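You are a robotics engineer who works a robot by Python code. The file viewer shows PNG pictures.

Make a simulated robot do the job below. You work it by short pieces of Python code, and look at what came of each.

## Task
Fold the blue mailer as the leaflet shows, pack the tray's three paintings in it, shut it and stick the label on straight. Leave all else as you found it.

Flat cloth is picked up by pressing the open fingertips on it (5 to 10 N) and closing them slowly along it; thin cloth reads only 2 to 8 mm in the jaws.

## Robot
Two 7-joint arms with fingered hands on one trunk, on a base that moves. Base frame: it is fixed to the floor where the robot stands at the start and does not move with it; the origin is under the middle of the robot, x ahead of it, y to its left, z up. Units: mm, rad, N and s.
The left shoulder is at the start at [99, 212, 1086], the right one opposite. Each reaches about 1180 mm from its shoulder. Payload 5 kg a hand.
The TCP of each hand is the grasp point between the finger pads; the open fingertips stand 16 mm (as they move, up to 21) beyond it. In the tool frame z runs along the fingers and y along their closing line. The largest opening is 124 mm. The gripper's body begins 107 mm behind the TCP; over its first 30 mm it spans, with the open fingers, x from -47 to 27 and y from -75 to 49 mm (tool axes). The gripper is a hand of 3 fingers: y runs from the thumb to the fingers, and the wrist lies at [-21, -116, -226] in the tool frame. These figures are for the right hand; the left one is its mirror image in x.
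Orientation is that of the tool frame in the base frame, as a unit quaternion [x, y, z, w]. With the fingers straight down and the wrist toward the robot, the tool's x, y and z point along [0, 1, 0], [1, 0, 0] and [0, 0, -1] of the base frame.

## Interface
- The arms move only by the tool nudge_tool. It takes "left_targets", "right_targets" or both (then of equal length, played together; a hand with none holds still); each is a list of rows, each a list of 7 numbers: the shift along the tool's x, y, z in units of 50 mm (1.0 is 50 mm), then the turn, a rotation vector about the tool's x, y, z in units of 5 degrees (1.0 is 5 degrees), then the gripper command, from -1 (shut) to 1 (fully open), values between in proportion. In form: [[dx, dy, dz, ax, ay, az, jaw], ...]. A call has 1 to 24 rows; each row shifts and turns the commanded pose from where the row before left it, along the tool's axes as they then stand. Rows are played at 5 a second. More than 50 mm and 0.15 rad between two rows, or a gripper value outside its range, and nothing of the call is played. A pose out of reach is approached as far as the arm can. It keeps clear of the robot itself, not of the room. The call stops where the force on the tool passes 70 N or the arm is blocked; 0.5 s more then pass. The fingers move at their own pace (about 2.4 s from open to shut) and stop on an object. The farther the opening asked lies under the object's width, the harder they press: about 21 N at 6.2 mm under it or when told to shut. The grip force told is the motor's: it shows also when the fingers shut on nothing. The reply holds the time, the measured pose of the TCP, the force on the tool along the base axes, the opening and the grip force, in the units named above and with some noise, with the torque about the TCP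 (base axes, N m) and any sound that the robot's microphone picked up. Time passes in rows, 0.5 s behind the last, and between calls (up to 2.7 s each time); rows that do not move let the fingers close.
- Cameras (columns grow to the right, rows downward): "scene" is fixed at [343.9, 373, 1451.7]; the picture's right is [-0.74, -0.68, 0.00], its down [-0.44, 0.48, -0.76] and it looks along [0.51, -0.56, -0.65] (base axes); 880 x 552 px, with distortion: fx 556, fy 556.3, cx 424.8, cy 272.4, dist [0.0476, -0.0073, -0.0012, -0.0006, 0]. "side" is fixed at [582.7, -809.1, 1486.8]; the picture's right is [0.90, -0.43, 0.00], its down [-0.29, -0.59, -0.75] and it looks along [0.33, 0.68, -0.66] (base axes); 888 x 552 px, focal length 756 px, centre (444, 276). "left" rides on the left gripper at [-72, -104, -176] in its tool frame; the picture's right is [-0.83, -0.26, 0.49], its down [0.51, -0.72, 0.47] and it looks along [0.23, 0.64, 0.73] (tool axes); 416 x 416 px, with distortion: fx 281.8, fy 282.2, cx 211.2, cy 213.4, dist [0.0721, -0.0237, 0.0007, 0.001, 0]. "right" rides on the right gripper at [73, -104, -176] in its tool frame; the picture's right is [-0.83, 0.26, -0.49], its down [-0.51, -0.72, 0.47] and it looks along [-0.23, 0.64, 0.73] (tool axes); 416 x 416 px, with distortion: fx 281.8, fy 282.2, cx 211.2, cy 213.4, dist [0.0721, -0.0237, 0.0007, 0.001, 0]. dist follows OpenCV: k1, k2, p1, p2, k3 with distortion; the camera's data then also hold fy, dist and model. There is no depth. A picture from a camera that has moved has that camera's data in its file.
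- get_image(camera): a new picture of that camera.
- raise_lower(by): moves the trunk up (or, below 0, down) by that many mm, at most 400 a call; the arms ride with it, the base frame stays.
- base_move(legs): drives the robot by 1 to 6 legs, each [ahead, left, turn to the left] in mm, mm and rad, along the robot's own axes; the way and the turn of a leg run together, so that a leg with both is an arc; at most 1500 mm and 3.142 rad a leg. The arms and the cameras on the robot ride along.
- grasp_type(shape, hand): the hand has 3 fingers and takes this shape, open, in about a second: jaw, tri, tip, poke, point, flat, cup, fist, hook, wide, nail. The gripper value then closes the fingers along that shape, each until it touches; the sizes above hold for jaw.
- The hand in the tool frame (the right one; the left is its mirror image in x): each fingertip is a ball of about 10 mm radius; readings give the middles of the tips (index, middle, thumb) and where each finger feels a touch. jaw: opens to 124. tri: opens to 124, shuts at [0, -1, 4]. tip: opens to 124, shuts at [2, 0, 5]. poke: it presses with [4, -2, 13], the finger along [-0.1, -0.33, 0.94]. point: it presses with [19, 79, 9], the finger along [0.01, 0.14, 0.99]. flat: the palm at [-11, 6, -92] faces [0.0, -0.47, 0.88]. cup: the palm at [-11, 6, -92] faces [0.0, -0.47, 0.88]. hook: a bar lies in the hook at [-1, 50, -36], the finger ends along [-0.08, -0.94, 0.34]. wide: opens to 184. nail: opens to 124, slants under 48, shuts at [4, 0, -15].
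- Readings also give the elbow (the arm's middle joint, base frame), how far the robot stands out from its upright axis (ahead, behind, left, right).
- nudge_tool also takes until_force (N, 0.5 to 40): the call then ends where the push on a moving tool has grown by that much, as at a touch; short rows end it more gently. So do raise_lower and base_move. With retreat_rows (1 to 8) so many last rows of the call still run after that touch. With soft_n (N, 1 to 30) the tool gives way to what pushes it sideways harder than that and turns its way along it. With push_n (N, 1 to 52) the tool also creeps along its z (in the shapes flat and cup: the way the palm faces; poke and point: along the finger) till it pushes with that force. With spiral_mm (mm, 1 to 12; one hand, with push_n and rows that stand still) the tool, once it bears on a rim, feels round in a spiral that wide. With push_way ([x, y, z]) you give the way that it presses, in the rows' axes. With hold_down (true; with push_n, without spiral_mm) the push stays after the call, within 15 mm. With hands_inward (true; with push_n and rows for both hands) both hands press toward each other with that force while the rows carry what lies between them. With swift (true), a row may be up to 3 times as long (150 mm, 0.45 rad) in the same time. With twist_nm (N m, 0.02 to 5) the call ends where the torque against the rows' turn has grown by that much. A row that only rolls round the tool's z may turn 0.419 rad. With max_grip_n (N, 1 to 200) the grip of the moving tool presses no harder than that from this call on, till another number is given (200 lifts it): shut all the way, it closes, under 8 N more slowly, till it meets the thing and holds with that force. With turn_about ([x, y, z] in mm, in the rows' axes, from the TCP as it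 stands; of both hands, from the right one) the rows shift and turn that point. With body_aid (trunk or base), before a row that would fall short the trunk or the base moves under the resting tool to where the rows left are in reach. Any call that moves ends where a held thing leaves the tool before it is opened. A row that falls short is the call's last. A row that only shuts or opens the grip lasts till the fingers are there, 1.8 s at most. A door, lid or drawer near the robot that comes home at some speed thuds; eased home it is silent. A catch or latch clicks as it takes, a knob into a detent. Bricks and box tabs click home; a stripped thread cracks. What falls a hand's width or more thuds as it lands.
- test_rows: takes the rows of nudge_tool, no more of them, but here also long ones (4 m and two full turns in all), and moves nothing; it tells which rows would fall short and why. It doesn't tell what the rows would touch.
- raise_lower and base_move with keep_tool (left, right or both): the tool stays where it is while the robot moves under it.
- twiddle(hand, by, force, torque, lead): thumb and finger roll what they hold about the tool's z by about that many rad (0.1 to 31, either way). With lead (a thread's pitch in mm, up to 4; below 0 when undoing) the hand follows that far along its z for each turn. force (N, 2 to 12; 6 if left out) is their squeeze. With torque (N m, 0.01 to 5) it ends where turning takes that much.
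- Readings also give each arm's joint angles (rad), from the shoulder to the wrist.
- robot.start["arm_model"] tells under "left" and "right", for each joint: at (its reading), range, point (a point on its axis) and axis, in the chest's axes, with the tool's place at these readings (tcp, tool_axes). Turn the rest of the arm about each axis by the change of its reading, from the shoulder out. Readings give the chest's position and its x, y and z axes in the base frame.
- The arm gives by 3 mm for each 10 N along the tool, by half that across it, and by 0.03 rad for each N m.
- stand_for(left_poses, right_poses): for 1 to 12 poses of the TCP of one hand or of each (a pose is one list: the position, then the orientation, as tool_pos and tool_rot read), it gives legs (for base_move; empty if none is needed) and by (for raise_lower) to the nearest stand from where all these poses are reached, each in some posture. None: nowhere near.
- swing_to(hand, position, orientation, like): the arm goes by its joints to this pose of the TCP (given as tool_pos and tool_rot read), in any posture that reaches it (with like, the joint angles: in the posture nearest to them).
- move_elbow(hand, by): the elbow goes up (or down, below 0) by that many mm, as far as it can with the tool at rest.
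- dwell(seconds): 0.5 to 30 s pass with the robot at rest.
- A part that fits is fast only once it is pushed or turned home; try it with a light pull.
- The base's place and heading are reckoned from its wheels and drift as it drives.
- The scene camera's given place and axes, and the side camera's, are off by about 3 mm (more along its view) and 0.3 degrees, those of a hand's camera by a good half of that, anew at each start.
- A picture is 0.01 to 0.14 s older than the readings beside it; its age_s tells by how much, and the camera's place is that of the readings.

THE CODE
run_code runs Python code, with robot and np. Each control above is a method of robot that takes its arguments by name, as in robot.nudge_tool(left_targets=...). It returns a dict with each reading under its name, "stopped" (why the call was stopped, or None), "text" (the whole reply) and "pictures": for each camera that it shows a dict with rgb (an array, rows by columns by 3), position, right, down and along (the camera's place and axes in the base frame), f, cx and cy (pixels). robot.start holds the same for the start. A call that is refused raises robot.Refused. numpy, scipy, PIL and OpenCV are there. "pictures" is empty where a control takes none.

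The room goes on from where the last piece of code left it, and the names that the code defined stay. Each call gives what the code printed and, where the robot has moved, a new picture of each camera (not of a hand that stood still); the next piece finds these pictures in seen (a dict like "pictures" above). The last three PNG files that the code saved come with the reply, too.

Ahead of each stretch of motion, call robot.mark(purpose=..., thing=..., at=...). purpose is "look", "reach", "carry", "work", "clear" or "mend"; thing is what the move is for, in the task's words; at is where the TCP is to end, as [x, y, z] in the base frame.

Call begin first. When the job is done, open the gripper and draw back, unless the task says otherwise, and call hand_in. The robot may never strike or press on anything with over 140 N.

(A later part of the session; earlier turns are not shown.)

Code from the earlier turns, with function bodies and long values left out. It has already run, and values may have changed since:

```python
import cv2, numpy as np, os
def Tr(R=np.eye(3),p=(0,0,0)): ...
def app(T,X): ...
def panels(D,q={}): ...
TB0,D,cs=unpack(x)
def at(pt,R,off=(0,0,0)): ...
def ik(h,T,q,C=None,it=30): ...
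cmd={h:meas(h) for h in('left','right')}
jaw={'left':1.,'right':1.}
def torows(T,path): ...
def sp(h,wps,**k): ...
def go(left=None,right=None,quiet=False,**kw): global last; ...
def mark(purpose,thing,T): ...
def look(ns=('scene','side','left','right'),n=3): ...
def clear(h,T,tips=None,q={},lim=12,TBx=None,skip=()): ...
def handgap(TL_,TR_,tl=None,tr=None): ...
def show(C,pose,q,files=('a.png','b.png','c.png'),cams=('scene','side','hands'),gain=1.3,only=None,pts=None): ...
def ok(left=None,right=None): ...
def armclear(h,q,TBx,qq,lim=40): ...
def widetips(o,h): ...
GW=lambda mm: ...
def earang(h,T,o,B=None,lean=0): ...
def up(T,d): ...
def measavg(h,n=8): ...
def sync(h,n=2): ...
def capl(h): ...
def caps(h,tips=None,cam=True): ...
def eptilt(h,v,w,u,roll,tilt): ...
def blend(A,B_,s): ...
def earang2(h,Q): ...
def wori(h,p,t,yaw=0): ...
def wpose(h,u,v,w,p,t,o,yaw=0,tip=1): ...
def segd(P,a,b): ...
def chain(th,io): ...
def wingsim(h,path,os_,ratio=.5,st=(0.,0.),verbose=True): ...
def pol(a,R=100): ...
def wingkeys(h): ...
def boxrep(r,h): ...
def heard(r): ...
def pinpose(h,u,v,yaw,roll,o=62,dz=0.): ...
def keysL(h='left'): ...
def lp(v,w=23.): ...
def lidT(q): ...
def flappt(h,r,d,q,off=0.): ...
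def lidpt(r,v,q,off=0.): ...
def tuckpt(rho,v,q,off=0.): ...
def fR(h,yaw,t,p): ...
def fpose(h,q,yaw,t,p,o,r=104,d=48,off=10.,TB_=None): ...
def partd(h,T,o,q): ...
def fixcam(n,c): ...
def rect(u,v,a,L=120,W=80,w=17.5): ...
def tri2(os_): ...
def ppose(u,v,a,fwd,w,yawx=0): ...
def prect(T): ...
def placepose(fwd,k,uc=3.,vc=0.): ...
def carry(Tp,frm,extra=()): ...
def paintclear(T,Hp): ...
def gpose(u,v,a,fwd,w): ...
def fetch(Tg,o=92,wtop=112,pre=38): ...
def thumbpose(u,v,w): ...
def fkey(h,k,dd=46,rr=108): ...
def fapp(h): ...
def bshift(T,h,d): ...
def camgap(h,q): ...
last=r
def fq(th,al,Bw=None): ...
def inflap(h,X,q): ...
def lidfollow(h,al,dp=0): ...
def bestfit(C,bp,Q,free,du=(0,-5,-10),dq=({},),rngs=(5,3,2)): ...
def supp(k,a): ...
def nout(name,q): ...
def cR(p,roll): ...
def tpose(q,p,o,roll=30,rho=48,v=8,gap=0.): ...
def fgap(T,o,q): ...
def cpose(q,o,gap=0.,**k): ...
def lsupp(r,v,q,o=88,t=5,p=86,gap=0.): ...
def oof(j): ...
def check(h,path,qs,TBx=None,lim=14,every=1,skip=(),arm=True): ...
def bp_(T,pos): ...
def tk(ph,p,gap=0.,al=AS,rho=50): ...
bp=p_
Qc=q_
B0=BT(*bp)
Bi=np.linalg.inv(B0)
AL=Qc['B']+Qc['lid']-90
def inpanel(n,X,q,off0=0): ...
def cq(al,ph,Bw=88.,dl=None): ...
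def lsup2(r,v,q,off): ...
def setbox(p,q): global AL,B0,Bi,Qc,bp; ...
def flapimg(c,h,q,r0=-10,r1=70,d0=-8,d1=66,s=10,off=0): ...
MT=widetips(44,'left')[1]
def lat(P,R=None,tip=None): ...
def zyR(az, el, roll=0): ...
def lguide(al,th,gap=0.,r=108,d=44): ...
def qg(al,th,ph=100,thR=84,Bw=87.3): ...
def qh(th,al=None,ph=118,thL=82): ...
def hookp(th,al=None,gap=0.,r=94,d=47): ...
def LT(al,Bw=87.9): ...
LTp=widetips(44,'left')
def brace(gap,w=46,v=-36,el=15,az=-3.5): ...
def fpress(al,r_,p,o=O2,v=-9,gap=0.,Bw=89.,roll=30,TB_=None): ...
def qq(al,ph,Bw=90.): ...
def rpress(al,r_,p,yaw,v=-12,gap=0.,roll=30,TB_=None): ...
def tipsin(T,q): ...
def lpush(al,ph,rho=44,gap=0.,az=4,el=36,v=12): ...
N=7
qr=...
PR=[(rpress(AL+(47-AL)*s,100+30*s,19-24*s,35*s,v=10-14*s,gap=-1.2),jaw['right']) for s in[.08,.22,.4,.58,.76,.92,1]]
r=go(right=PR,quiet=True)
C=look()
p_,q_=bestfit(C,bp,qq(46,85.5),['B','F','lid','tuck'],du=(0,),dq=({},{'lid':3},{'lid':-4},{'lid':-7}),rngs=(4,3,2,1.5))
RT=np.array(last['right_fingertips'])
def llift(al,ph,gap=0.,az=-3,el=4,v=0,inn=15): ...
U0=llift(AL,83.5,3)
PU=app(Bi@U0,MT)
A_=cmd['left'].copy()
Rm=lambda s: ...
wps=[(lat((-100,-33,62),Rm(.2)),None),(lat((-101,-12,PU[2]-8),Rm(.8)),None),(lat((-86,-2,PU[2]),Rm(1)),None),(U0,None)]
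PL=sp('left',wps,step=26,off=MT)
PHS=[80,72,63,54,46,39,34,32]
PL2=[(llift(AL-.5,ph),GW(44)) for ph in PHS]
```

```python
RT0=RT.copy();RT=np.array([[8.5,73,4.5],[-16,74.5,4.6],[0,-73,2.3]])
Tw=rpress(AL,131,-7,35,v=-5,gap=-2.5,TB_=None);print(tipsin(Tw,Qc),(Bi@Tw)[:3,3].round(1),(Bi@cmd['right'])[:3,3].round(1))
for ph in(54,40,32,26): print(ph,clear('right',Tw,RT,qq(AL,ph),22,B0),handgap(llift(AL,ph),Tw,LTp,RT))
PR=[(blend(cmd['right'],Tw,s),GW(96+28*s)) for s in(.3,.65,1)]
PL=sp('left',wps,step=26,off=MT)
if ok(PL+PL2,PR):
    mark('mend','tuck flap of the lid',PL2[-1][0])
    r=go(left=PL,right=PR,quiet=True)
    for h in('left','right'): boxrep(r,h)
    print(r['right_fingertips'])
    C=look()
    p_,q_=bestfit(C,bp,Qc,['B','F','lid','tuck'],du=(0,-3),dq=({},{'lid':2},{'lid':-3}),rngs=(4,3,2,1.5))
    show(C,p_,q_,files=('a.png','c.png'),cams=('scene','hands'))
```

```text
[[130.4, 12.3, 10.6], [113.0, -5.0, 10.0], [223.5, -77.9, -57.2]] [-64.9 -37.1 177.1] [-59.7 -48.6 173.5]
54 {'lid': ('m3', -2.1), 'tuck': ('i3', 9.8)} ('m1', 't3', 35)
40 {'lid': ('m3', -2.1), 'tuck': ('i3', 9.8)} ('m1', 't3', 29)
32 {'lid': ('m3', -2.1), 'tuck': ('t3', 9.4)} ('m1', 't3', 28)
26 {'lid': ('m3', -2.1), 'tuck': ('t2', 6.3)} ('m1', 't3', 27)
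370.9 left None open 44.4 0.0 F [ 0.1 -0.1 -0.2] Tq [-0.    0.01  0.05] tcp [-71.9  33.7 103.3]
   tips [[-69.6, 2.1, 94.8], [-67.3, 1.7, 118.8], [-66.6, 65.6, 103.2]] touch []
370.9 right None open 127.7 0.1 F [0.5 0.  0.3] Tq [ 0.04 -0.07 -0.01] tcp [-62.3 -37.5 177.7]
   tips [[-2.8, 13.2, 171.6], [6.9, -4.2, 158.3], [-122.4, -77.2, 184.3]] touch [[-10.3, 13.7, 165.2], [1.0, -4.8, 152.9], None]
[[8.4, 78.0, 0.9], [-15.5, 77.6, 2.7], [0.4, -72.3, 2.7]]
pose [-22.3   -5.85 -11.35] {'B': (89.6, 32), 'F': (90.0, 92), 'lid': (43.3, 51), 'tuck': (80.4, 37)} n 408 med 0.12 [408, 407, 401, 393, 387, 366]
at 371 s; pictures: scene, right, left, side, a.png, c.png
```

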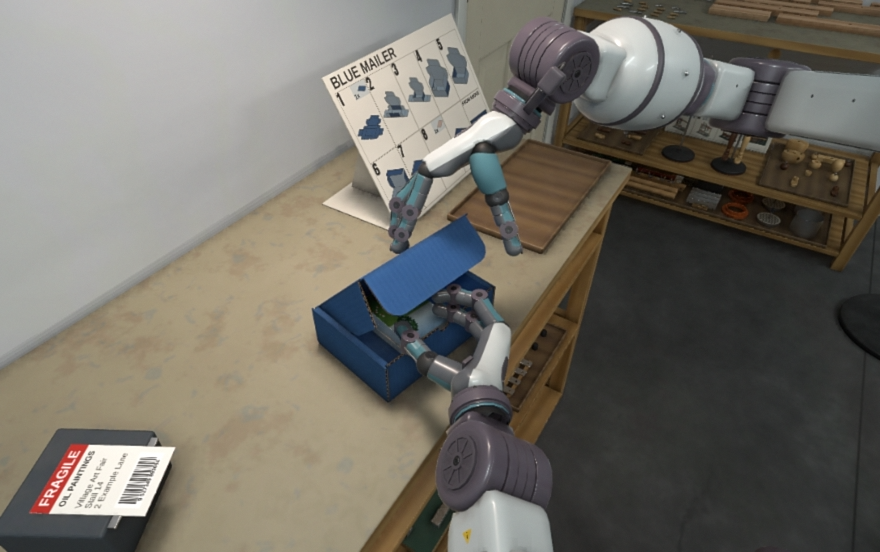

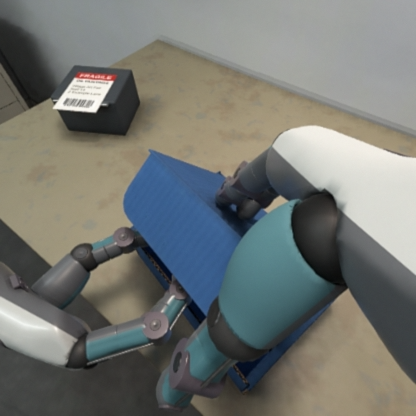

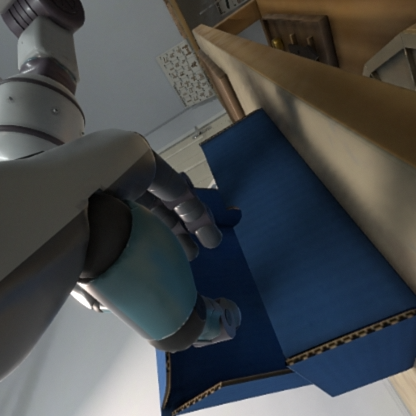

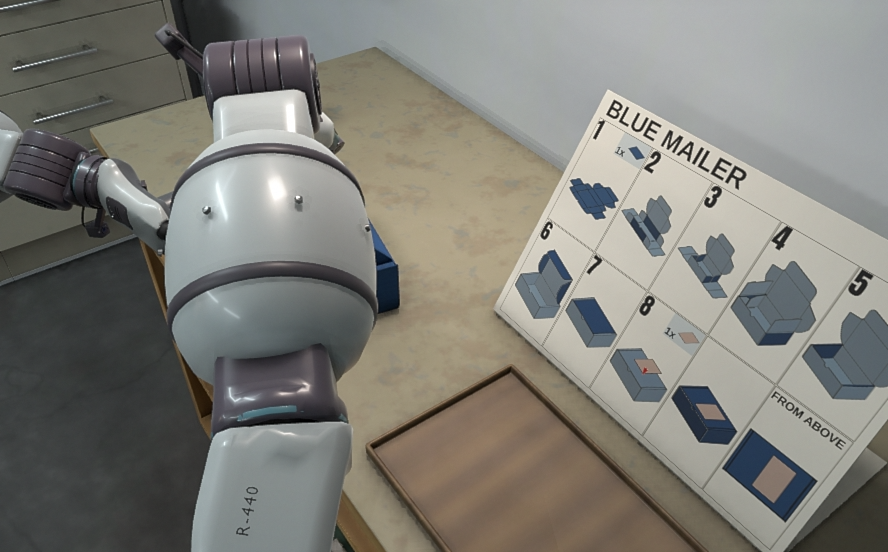

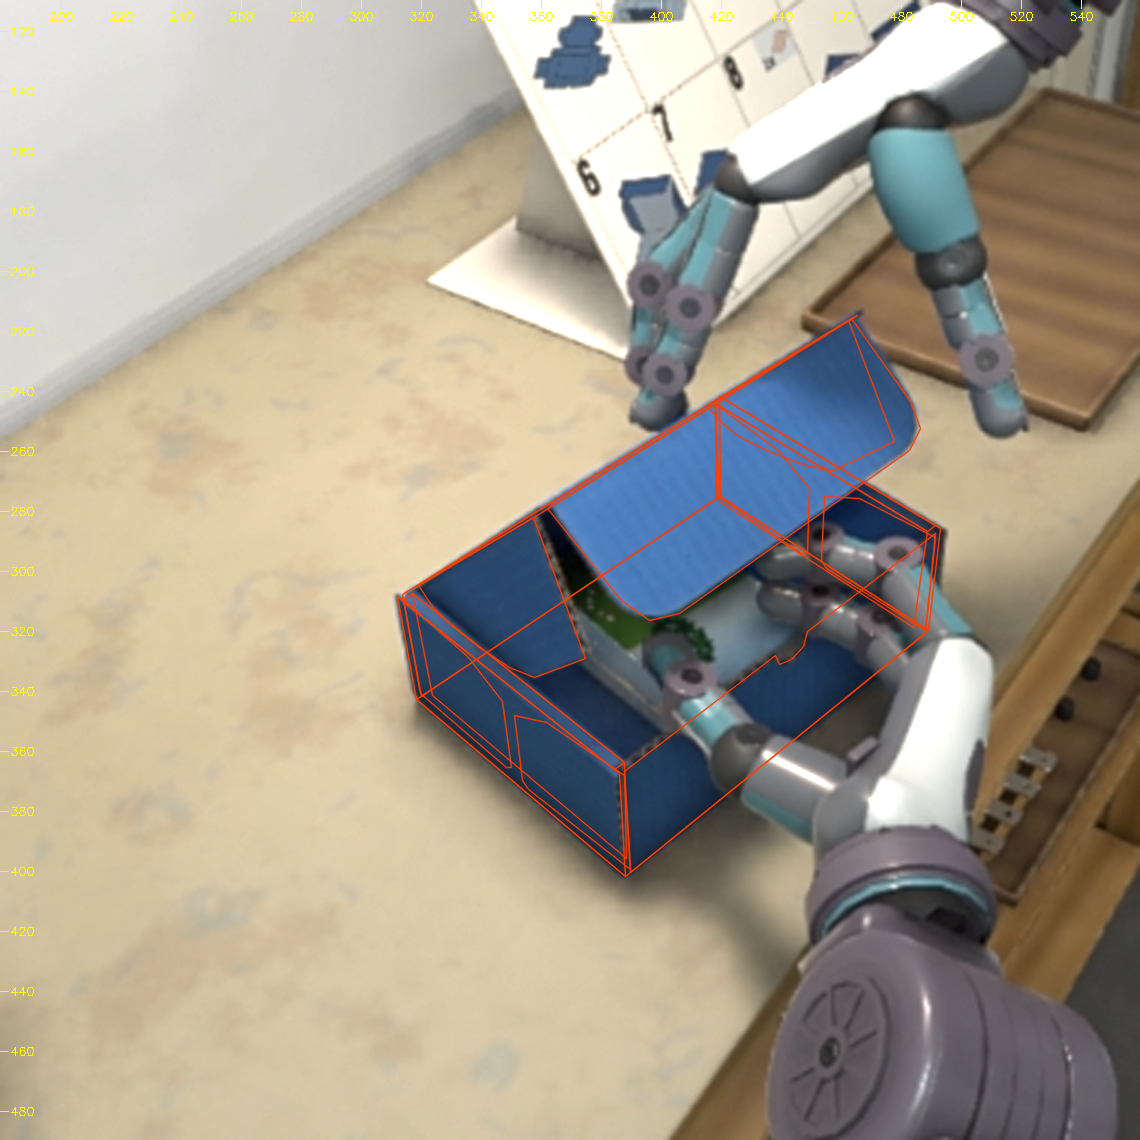

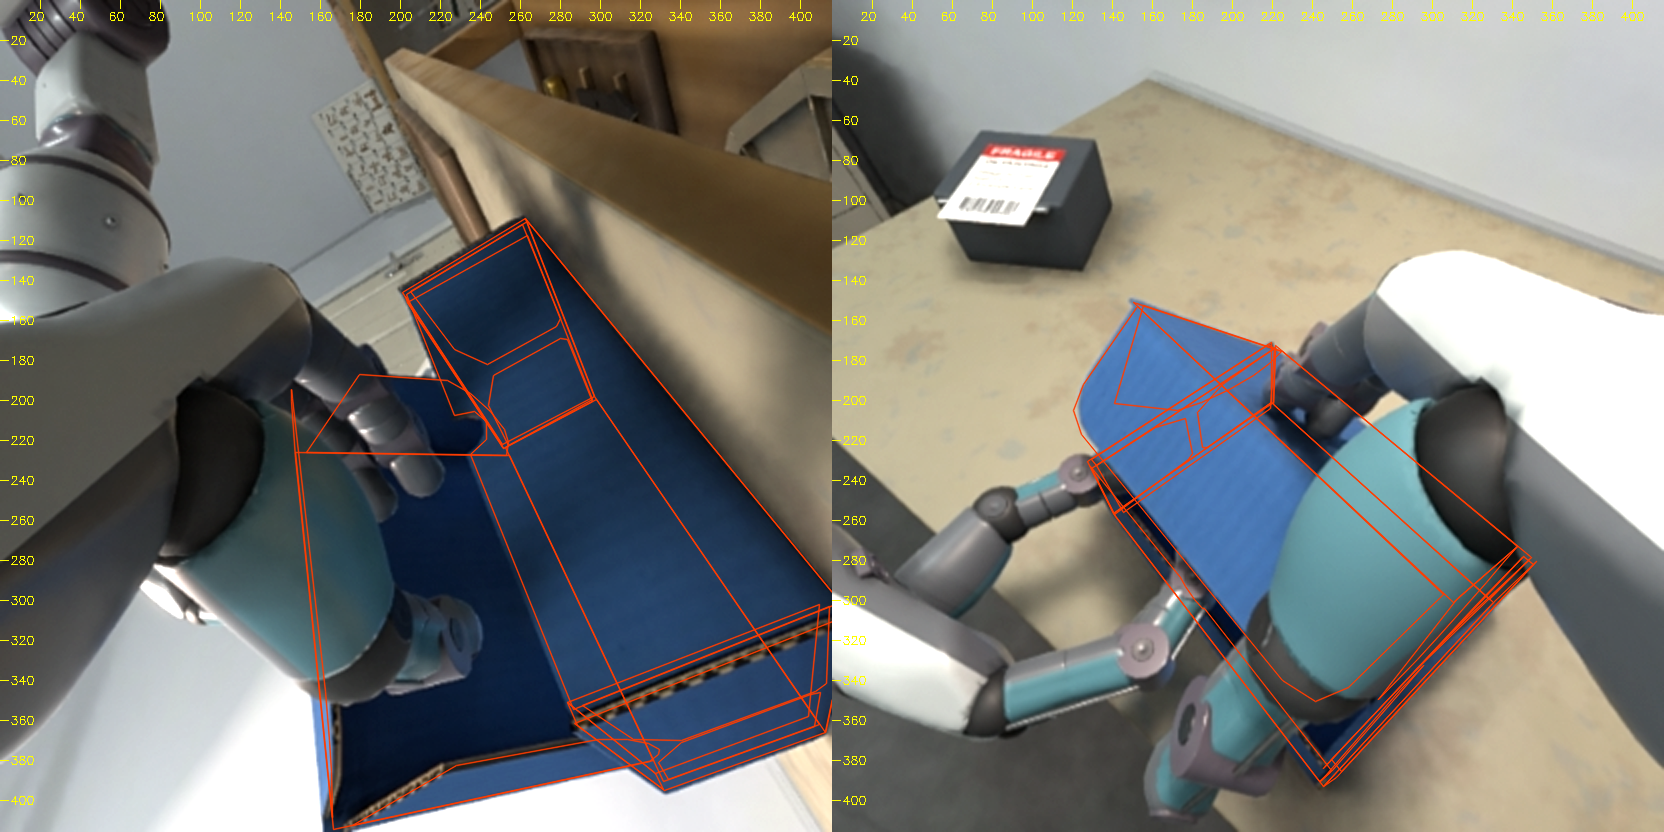

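```python
setbox(p_,q_);print(AL)
RT=np.array(last['right_fingertips'])
nl=B0[:3,:3]@nout('lid',Qc)
PHS=[80,73,64,55,46,39,34,32]
PL2=[(llift(AL+.5,ph,gap=1 if ph>75 else 0),GW(44)) for ph in PHS]
PR=[(up(cmd['right'],-nl*d),jaw['right']) for d in(1,2,3,4,4.5,5,5,5)]
print([handgap(a[0],b[0],LTp,RT)[2] for a,b in zip(PL2,PR)],clear('right',PR[-1][0],RT,qq(AL+.5,32),20,B0))
mark('mend','tuck flap of the lid',PL2[-1][0])
r=go(left=PL2,right=PR,quiet=True)
for h in('left','right'): boxrep(r,h)
C=look()
p_,q_=bestfit(C,bp,qq(AL,34),['B','F','lid','tuck'],du=(0,-5),dq=({},{'lid':2,'tuck':-5},{'lid':-4,'tuck':8}),rngs=(5,3,2,1.5))
show(C,p_,q_,files=('a.png','c.png'),cams=('scene','hands'))
```

```text
42.93614918492341
[46, 40, 34, 29, 26, 25, 25, 26] {'lid': ('m3', -8.4), 'tuck': ('t2', 8.6)}
373.0 left None open 44.9 0.0 F [-0.8  0.4 -0.2] Tq [ 0.07 -0.04 -0.05] tcp [-81.9  32.5 167.3]
   tips [[-79.9, 0.9, 158.8], [-77.7, 0.5, 182.9], [-76.4, 64.3, 167.2]] touch [None, [-76.7, 0.7, 190.7], None]
373.0 right None open 127.5 0.0 F [3.2 0.4 3.5] Tq [ 0.17 -0.27 -0.04] tcp [-64.3 -38.6 175.3]
   tips [[-9.6, 9.9, 169.2], [4.4, -7.2, 156.3], [-124.2, -77.9, 181.2]] touch [[-15.1, 10.2, 164.0], [-2.8, -7.8, 150.7], None]
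pose [-27.6   -6.7  -11.54] {'B': (90.8, 43), 'F': (90.3, 74), 'lid': (41.9, 57), 'tuck': (33.3, 60)} n 448 med 0.14 [448, 448, 406, 386, 361, 284]
at 373 s; pictures: scene, left, side, a.png, c.png
```

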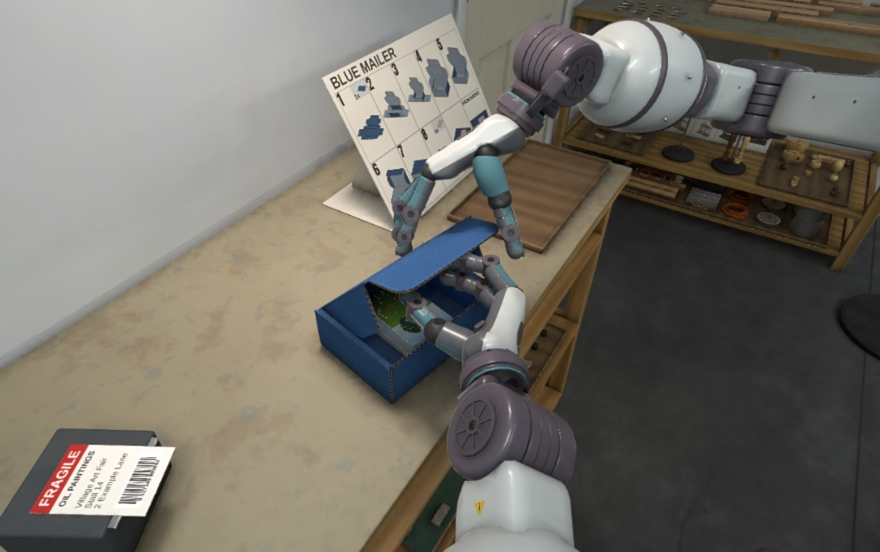

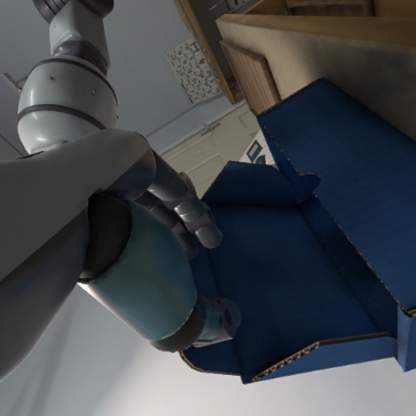

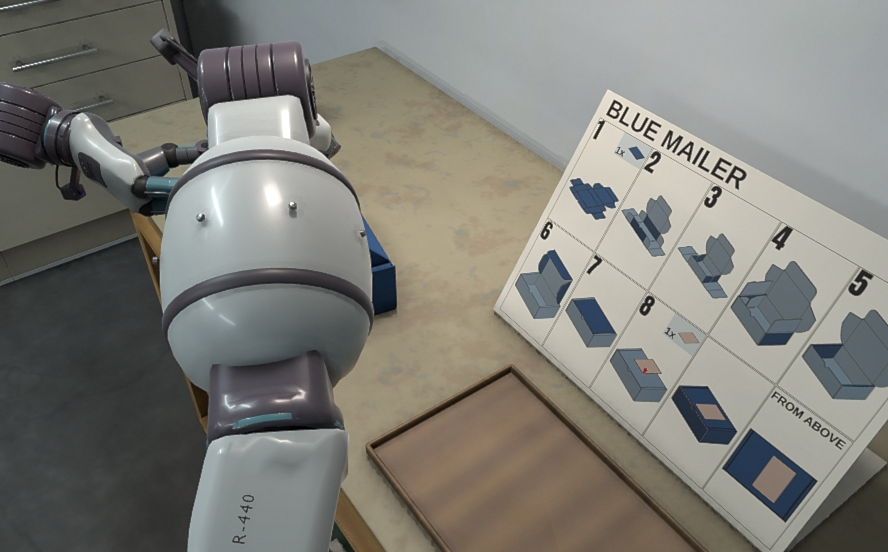

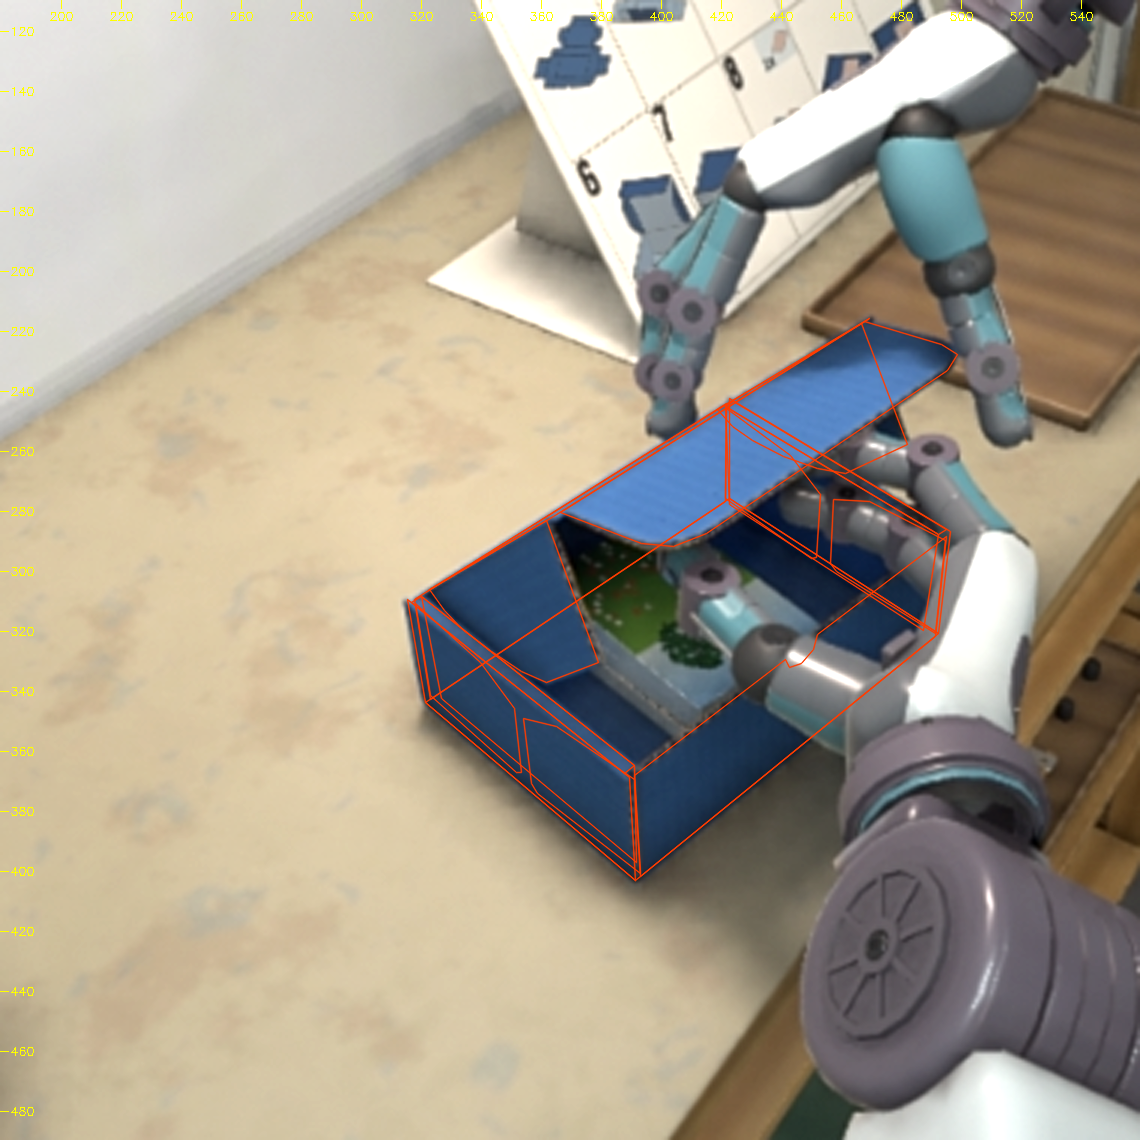

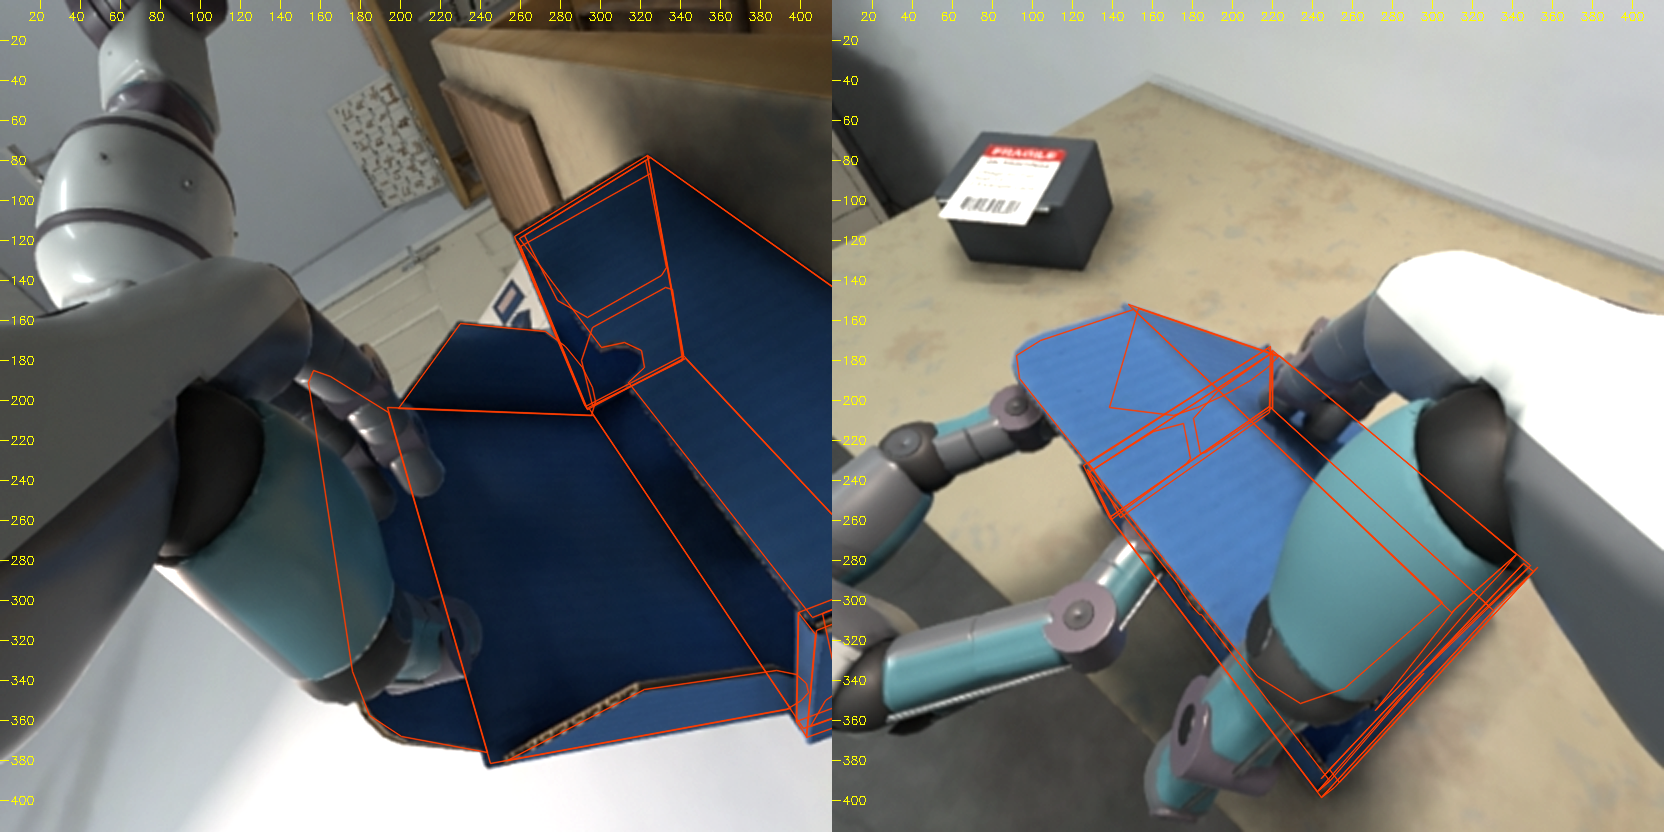

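```python
setbox(p_,q_);print(AL,last['right_fingertips'],tipsin(cmd['right'],Qc))
RT=np.array([[8.4,75,3.],[-15.7,76,3.5],[0.3,-72.3,2.7]]);print(tipsin(cmd['right'],Qc))
A1=58.
E0=lpush(A1,64,rho=46,gap=9,v=16);print(app(Bi@E0,MT))
P0=app(Bi@cmd['left'],MT);A_=cmd['left'].copy();Rm=lambda s:blend(A_,E0,s)[:3,:3]
wps=[(lat(P0+[-14,1,-5],Rm(0)),None),(lat((-112,7,172),Rm(.15)),None),(lat((-124,13,163),Rm(.55)),None),(lat((-114,16,150),Rm(.9)),None),(E0,None)]
PL=sp('left',wps,n=11,off=MT)
ALS=[AL,AL,AL+1,44.5,46.5,49,51.5,54,56,57.5,58]
PR=[]
for i,a in enumerate(ALS):
    s=(a-AL)/(A1-AL);T=rpress(a,130-16*s,-7-3*s,35,v=-6,gap=-1.5)
    PR.append((blend(cmd['right'],T,min(1,(i+1)/3)),jaw['right']))
ql=np.array(last['left_joint angles'])
for i,((TL,_),(TRr,_),a) in enumerate(zip(PL,PR,ALS)):
    q=qq(a,38 if i<2 else 62);ql,e,pts=ik('left',TL,ql)
    print(i,app(Bi@TL,MT).round(),clear('left',TL,LTp,q,12,B0),clear('right',TRr,RT,q,10,B0),handgap(TL,TRr,LTp,RT),ql.round(1),camgap('left',ql))
print(ok(PL,PR))
```

```text
42.66612836651967 [[9.1, 72.7, 3.0], [-16.3, 76.1, 3.0], [0.0, -71.9, 2.3]] [[124.3, 15.3, 8.0], [108.0, -2.2, 6.0], [214.8, -75.2, -71.3]]
[[125.4, 14.3, 4.7], [108.6, -2.9, 4.5], [214.7, -75.2, -71.3]]
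[-101.1576215    16.          144.64376072]
0 [-81.   2. 179.] {'tuck': ('m3', -0.4)} {'lid': ('m3', -5.6), 'tuck': ('t2', 7.5)} ('m1', 't3', 28) [ 1.   1.  -0.8  2.3  0.3 -0.3 -0.8] 44.3
1 [-98.   4. 175.] {'tuck': ('m3', 7.7)} {'lid': ('m3', -3.6), 'tuck': ('t2', 8.9)} ('m1', 't3', 37) [ 1.   1.1 -0.8  2.4  0.3 -0.3 -0.8] 44.3
2 [-112.    7.  172.] {} {'lid': ('m3', -1.4)} ('m2', 't3', 47) [ 1.   1.1 -0.8  2.4  0.4 -0.3 -0.8] 44.3
3 [-118.   10.  169.] {} {'lid': ('m3', -1.3)} ('m2', 't3', 50) [ 1.   1.1 -0.8  2.4  0.4 -0.4 -0.8] 44.3
4 [-122.   11.  167.] {} {'lid': ('m3', -1.0)} ('m2', 't3', 52) [ 1.   1.1 -0.8  2.5  0.5 -0.4 -0.7] 44.3
5 [-124.   13.  164.] {} {'lid': ('m3', -0.8)} ('m2', 't3', 52) [ 1.1  1.1 -0.9  2.5  0.6 -0.5 -0.7] 44.3
6 [-123.   13.  161.] {} {'lid': ('m3', -0.5)} ('m2', 't3', 51) [ 1.1  1.1 -0.9  2.5  0.6 -0.6 -0.7] 44.3
7 [-121.   14.  156.] {} {'lid': ('m3', -0.3)} ('m1', 't3', 48) [ 1.2  1.1 -0.9  2.5  0.7 -0.6 -0.7] 44.3
8 [-116.   16.  151.] {} {'lid': ('m3', -0.2)} ('m1', 't3', 45) [ 1.2  1.1 -0.9  2.4  0.8 -0.7 -0.7] 44.3
9 [-108.   16.  147.] {'tuck': ('i3', 5.8)} {'lid': ('m3', -0.1)} ('m1', 't3', 41) [ 1.3  1.1 -0.9  2.4  0.8 -0.7 -0.7] 44.3
10 [-101.   16.  145.] {'tuck': ('i3', 0.2)} {'lid': ('m3', -0.0)} ('m1', 't3', 39) [ 1.3  1.1 -0.9  2.4  0.9 -0.7 -0.7] 44.1
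True
at 373 s; pictures: scene, side
```

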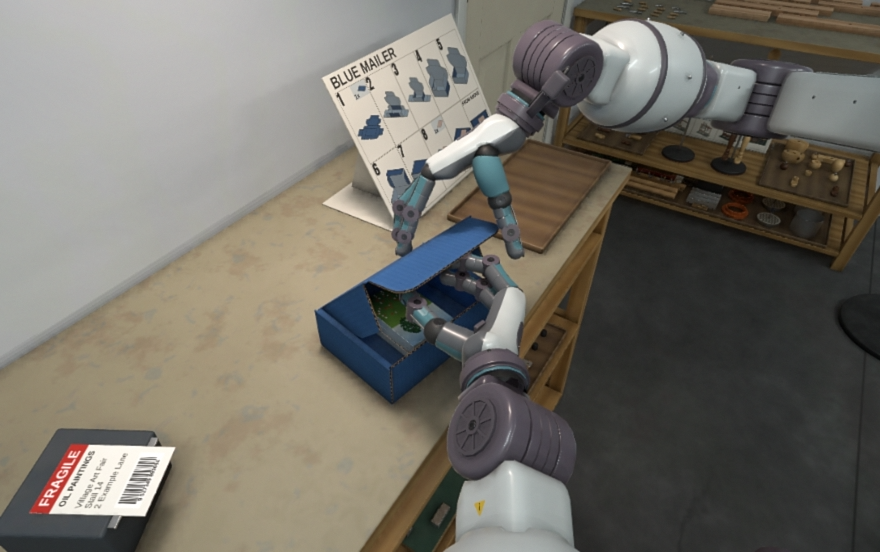

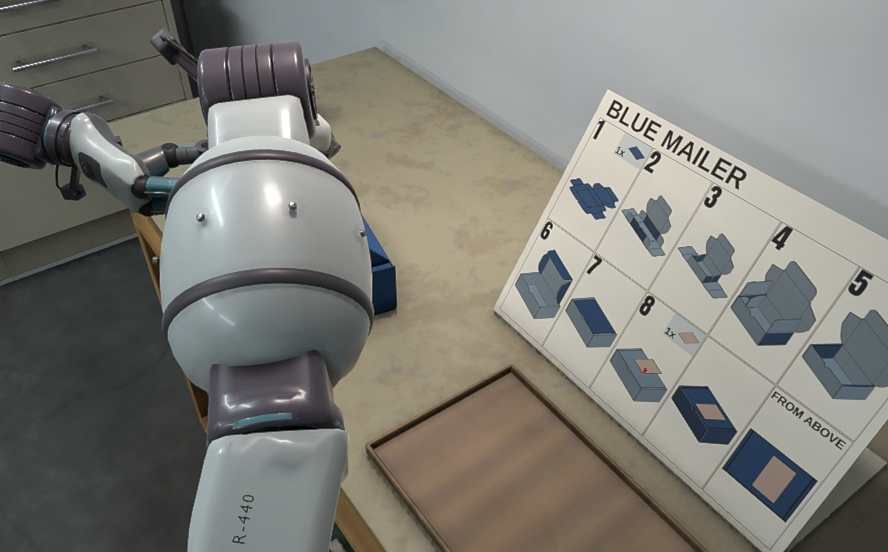

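```python
wps=[(lat(P0+[-14,1,-5],Rm(0)),None),(lat((-112,7,172),Rm(.15)),None),(lat((-125,13,165),Rm(.55)),None),(lat((-116,16,156),Rm(1)),None)]
PL=sp('left',wps,n=10,off=MT)
mark('work','lid',PR[-1][0])
r=go(left=PL,right=PR,quiet=True)
for h in('left','right'): boxrep(r,h)
heard(r)
C=look()
p_,q_=bestfit(C,bp,qq(56,60),['B','F','lid','tuck'],du=(0,-5),dq=({},{'lid':2,'tuck':-7},{'lid':-4,'tuck':8},{'lid':-4,'tuck':-4}),rngs=(5,3,2,1.5))
show(C,p_,q_,files=('a.png','c.png'),cams=('scene','hands'))
```

```text
375.5 left None open 44.4 0.1 F [0.7 0.  0. ] Tq [ 0.03 -0.01  0.01] tcp [-132.1   48.8  148.1]
   tips [[-131.1, 17.4, 138.9], [-116.6, 18.1, 158.2], [-131.2, 81.0, 146.1]] touch []
375.5 right None open 126.0 0.1 F [ 1.2 -0.4  2.9] Tq [ 0.11 -0.24 -0.03] tcp [-65.1 -39.  156.4]
   tips [[-11.5, 10.0, 145.9], [-1.1, -8.1, 133.8], [-124.7, -79.0, 166.6]] touch [None, [-0.2, -7.0, 121.5], None]
EXTRA ["left joints allow a turn about the tool's z of: [3.84, -1.047]", "right joints allow a turn about the tool's z of: [2.793, -3.491]"]
pose [-34.23  -5.7  -12.87] {'B': (91.1, 42), 'F': (89.9, 79), 'lid': (52.6, 46), 'tuck': (51.2, 25)} n 357 med 0.16 [357, 352, 341, 329, 308, 307, 302, 288]
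at 376 s; pictures: scene, right, left, side, a.png, c.png
```

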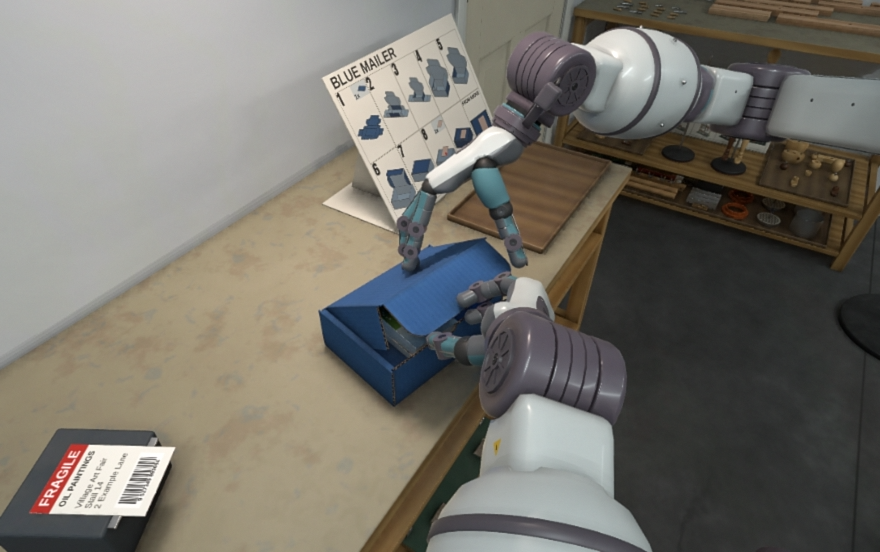

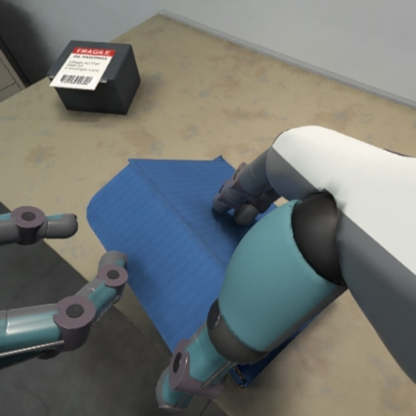

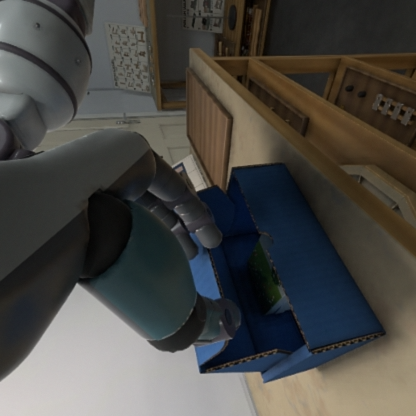

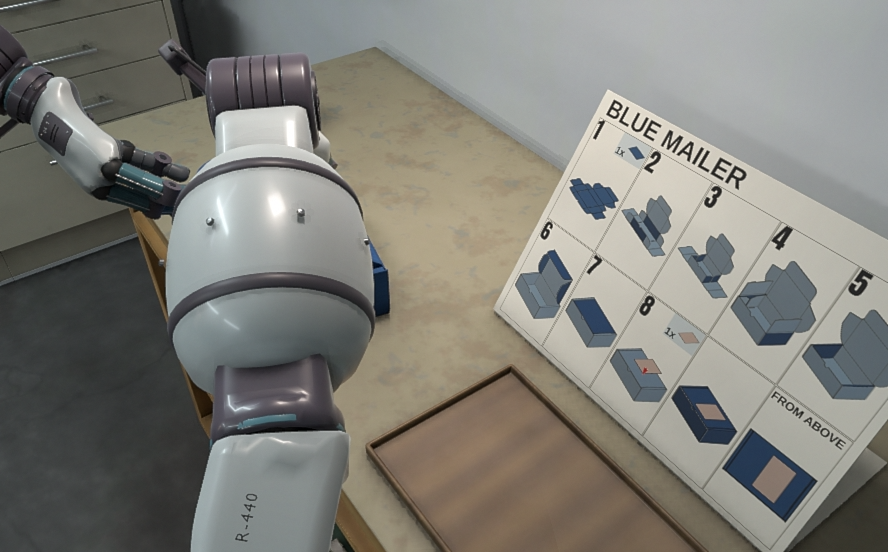

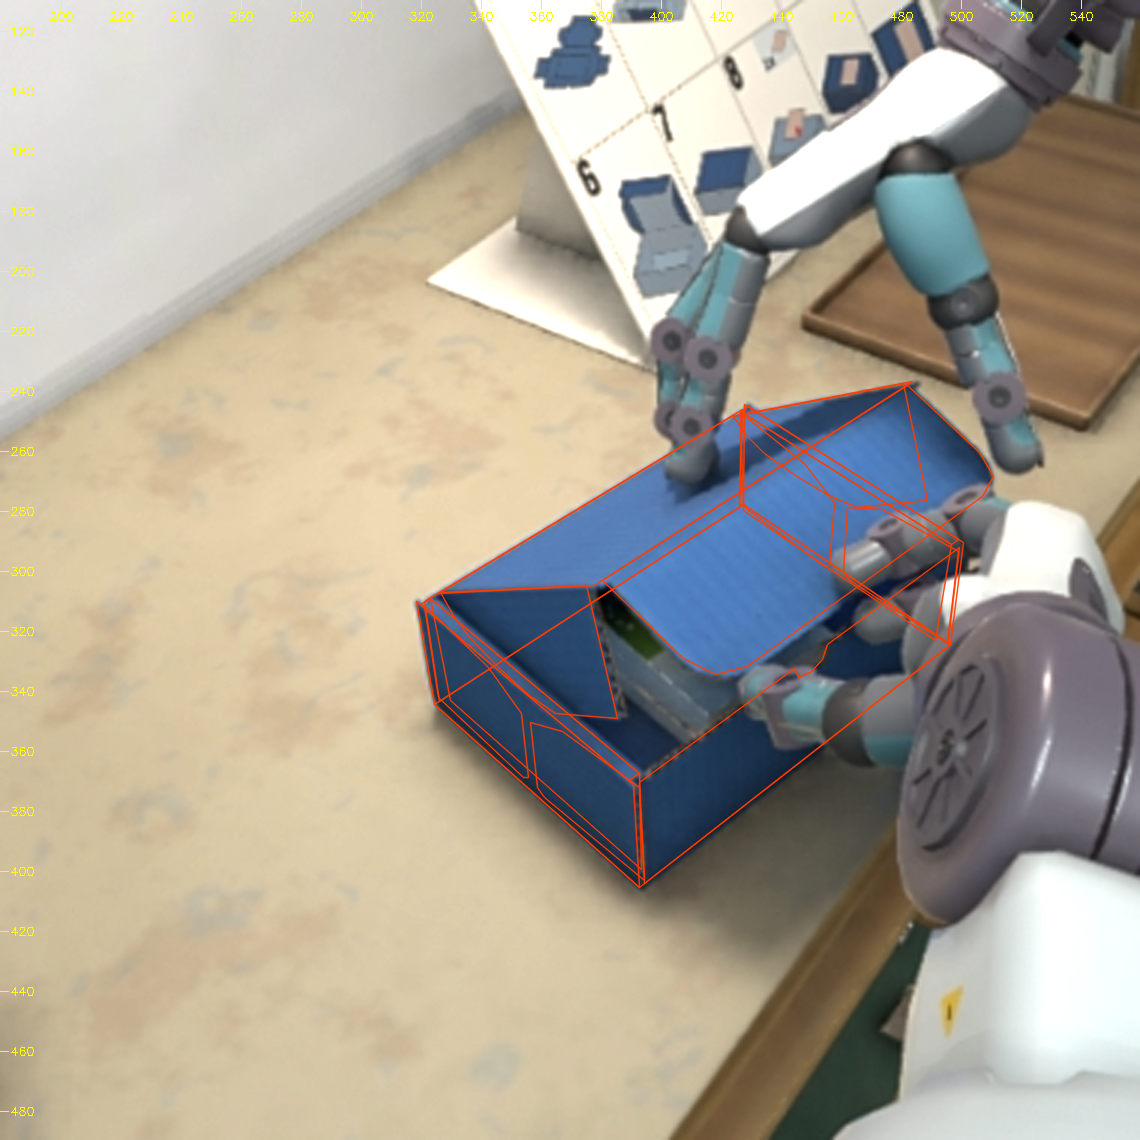

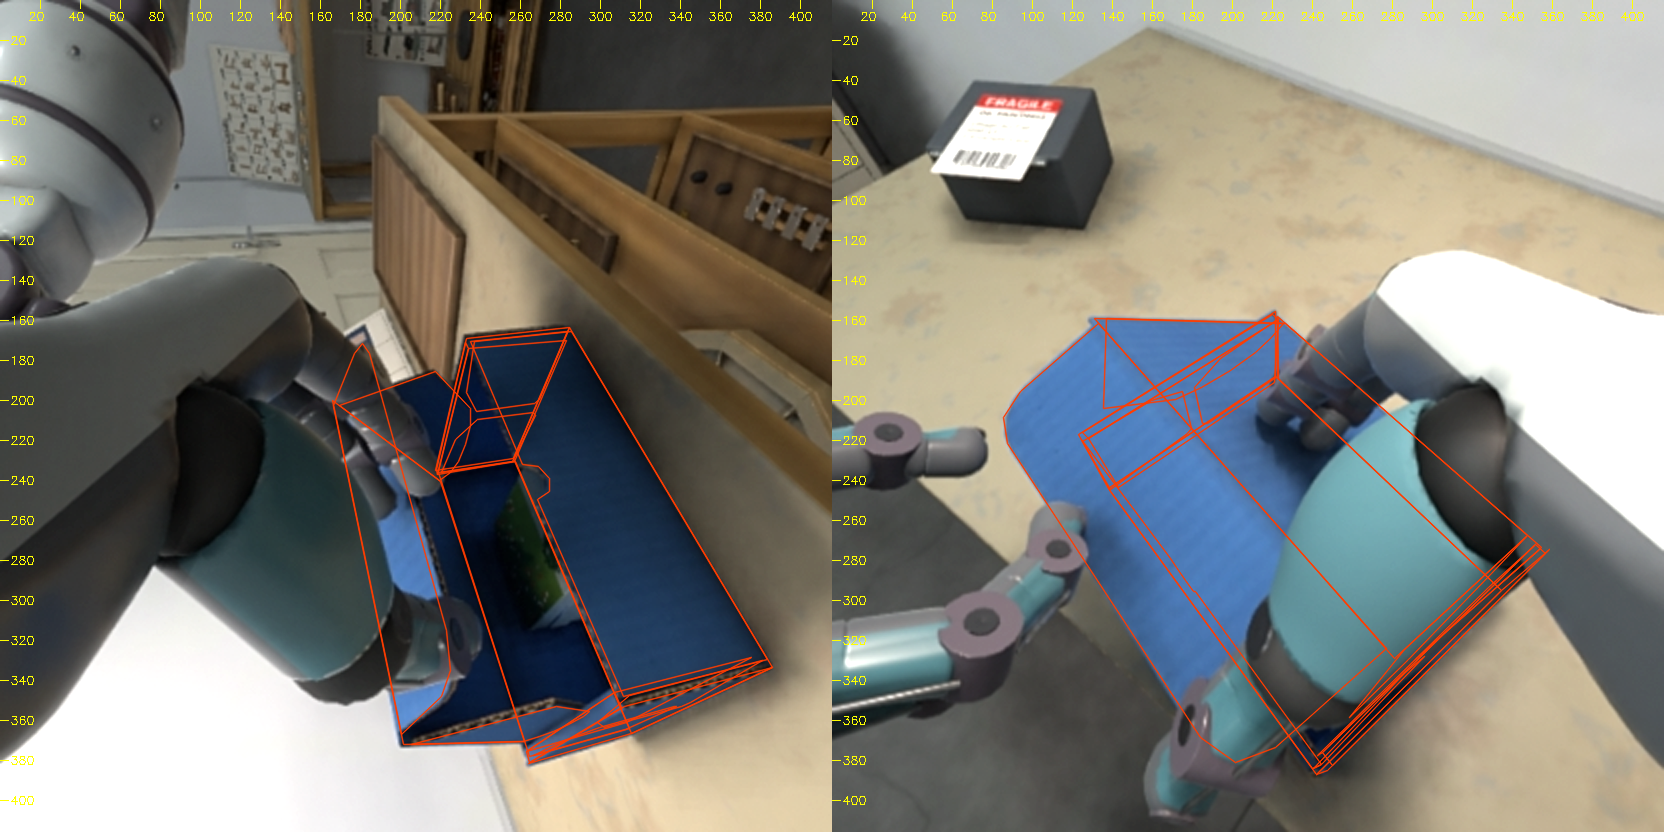

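```python
setbox(p_,q_);print(AL,last['right_fingertips'],tipsin(cmd['right'],Qc))
RT=np.array([[8.4,74,3.],[-15.7,75,3.5],[0.3,-72.3,2.7]])
def qq(al,ph,Bw=None):
    Bw=Qc['B'] if Bw is None else Bw
    return {**Qc,'B':Bw,'lid':al+90-Bw,'tuck':ph,'dL':87,'dR':87}
def lpush2(al,ph,rho,gap=0.,az=5,el=38,v=14,TB_=None):
    q=qq(al,ph);R=zyR(az,el);n=nout('tuck',q);e=panels(D,q)['tuck'][0][:3,0];s=supp(1,R.T@(-n))
    d=R@(np.array(LTp[0])-MT)
    off=s if rho+d@e>72 else max(s,s-d@n)
    return (B0 if TB_ is None else TB_)@at(tuckpt(rho,v,q,1+off+gap),R,MT)
P0=app(Bi@cmd['left'],MT);print(P0)
E0=lpush2(AL,52,32,gap=3);PE=app(Bi@E0,MT);print(PE)
PL=sp('left',[(lat((P0[0]+6,15,PE[2]+1),E0[:3,:3]),None),(E0,None)],n=4,off=MT)
KS=[(54,57,32),(54.5,65,33),(55.3,74,35),(56.2,83,39),(57,91,43),(58,98,45),(58.7,104,45),(59,107,45)]
PL2=[(lpush2(a,ph,rho),GW(44)) for a,ph,rho in KS]
rel=np.linalg.inv(LT(AL,Qc['B']))@cmd['right']
def rhold(a,dr=0.,TB_=None):
    # right hand keeps its orientation; its middle fingertip rides with the lid
    P=app(LT(a,Qc['B'])@Tr(np.eye(3),(dr,0,0))@rel,RT[1]);return at(P,cmd['right'][:3,:3],RT[1])
PR=[(cmd['right'],jaw['right'])]*len(PL)+[(rhold(a),jaw['right']) for a,ph,rho in KS]
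QS=[qq(AL,51)]*len(PL)+[qq(a,ph) for a,ph,rho in KS]
for (TL,_),(TRr,_),q in zip(PL+PL2,PR,QS): print(app(Bi@TL,MT).round(),[inpanel('tuck',app(TL,t),q).round().tolist() for t in LTp],clear('left',TL,LTp,q,10,B0),handgap(TL,TRr,LTp,RT))
print(ok(PL+PL2,PR))
```

```text
53.68566808351568 [[9.1, 72.7, 3.4], [-15.0, 72.9, 3.8], [0.2, -72.5, 2.1]] [[108.7, 11.8, 12.2], [92.2, -5.5, 8.9], [212.8, -80.3, -37.2]]
[-109.65530307   13.81378449  156.        ]
[-84.42410753  14.         180.23611531]
[-109.   14.  169.] [[79.0, 13.0, 10.0], [59.0, 14.0, 25.0], [78.0, 77.0, 18.0]] {'tuck': ('i3', 5.1)} ('m1', 't3', 50)
[-104.   15.  181.] [[71.0, 14.0, 21.0], [51.0, 15.0, 36.0], [70.0, 78.0, 29.0]] {} ('m1', 't3', 55)
[-92.  15. 181.] [[60.0, 13.0, 18.0], [40.0, 15.0, 33.0], [59.0, 77.0, 26.0]] {'tuck': ('i3', 6.3)} ('m1', 't2', 50)
[-84.  14. 180.] [[53.0, 13.0, 15.0], [32.0, 14.0, 30.0], [52.0, 77.0, 23.0]] {'tuck': ('i3', 3.7)} ('m1', 't2', 47)
[-85.  14. 171.] [[54.0, 13.0, 13.0], [32.0, 14.0, 26.0], [52.0, 77.0, 21.0]] {'tuck': ('i3', 1.7)} ('m1', 't2', 44)
[-86.  14. 161.] [[56.0, 13.0, 13.0], [33.0, 14.0, 22.0], [53.0, 77.0, 21.0]] {'tuck': ('i3', 1.7)} ('m1', 't3', 42)
[-86.  14. 148.] [[60.0, 13.0, 13.0], [35.0, 14.0, 18.0], [55.0, 77.0, 20.0]] {'tuck': ('i3', 1.3)} ('m1', 't3', 39)
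[-84.  14. 133.] [[64.0, 13.0, 12.0], [39.0, 14.0, 13.0], [59.0, 77.0, 18.0]] {'tuck': ('i3', 0.6)} ('m1', 't3', 37)
[-84.  14. 122.] [[68.0, 13.0, 15.0], [43.0, 14.0, 12.0], [62.0, 77.0, 21.0]] {'tuck': ('m3', 0.8)} ('m1', 't3', 38)
[-82.  14. 114.] [[69.0, 13.0, 19.0], [45.0, 14.0, 13.0], [62.0, 77.0, 24.0]] {'tuck': ('m3', 1.3)} ('m1', 't3', 39)
[-78.  14. 110.] [[68.0, 13.0, 22.0], [45.0, 14.0, 13.0], [61.0, 77.0, 26.0]] {'tuck': ('m3', 1.5)} ('m1', 't3', 41)
[-77.  14. 107.] [[68.0, 13.0, 24.0], [45.0, 14.0, 13.0], [60.0, 77.0, 27.0]] {'tuck': ('m3', 1.6)} ('m1', 't3', 41)
True
at 376 s; pictures: scene, side
```

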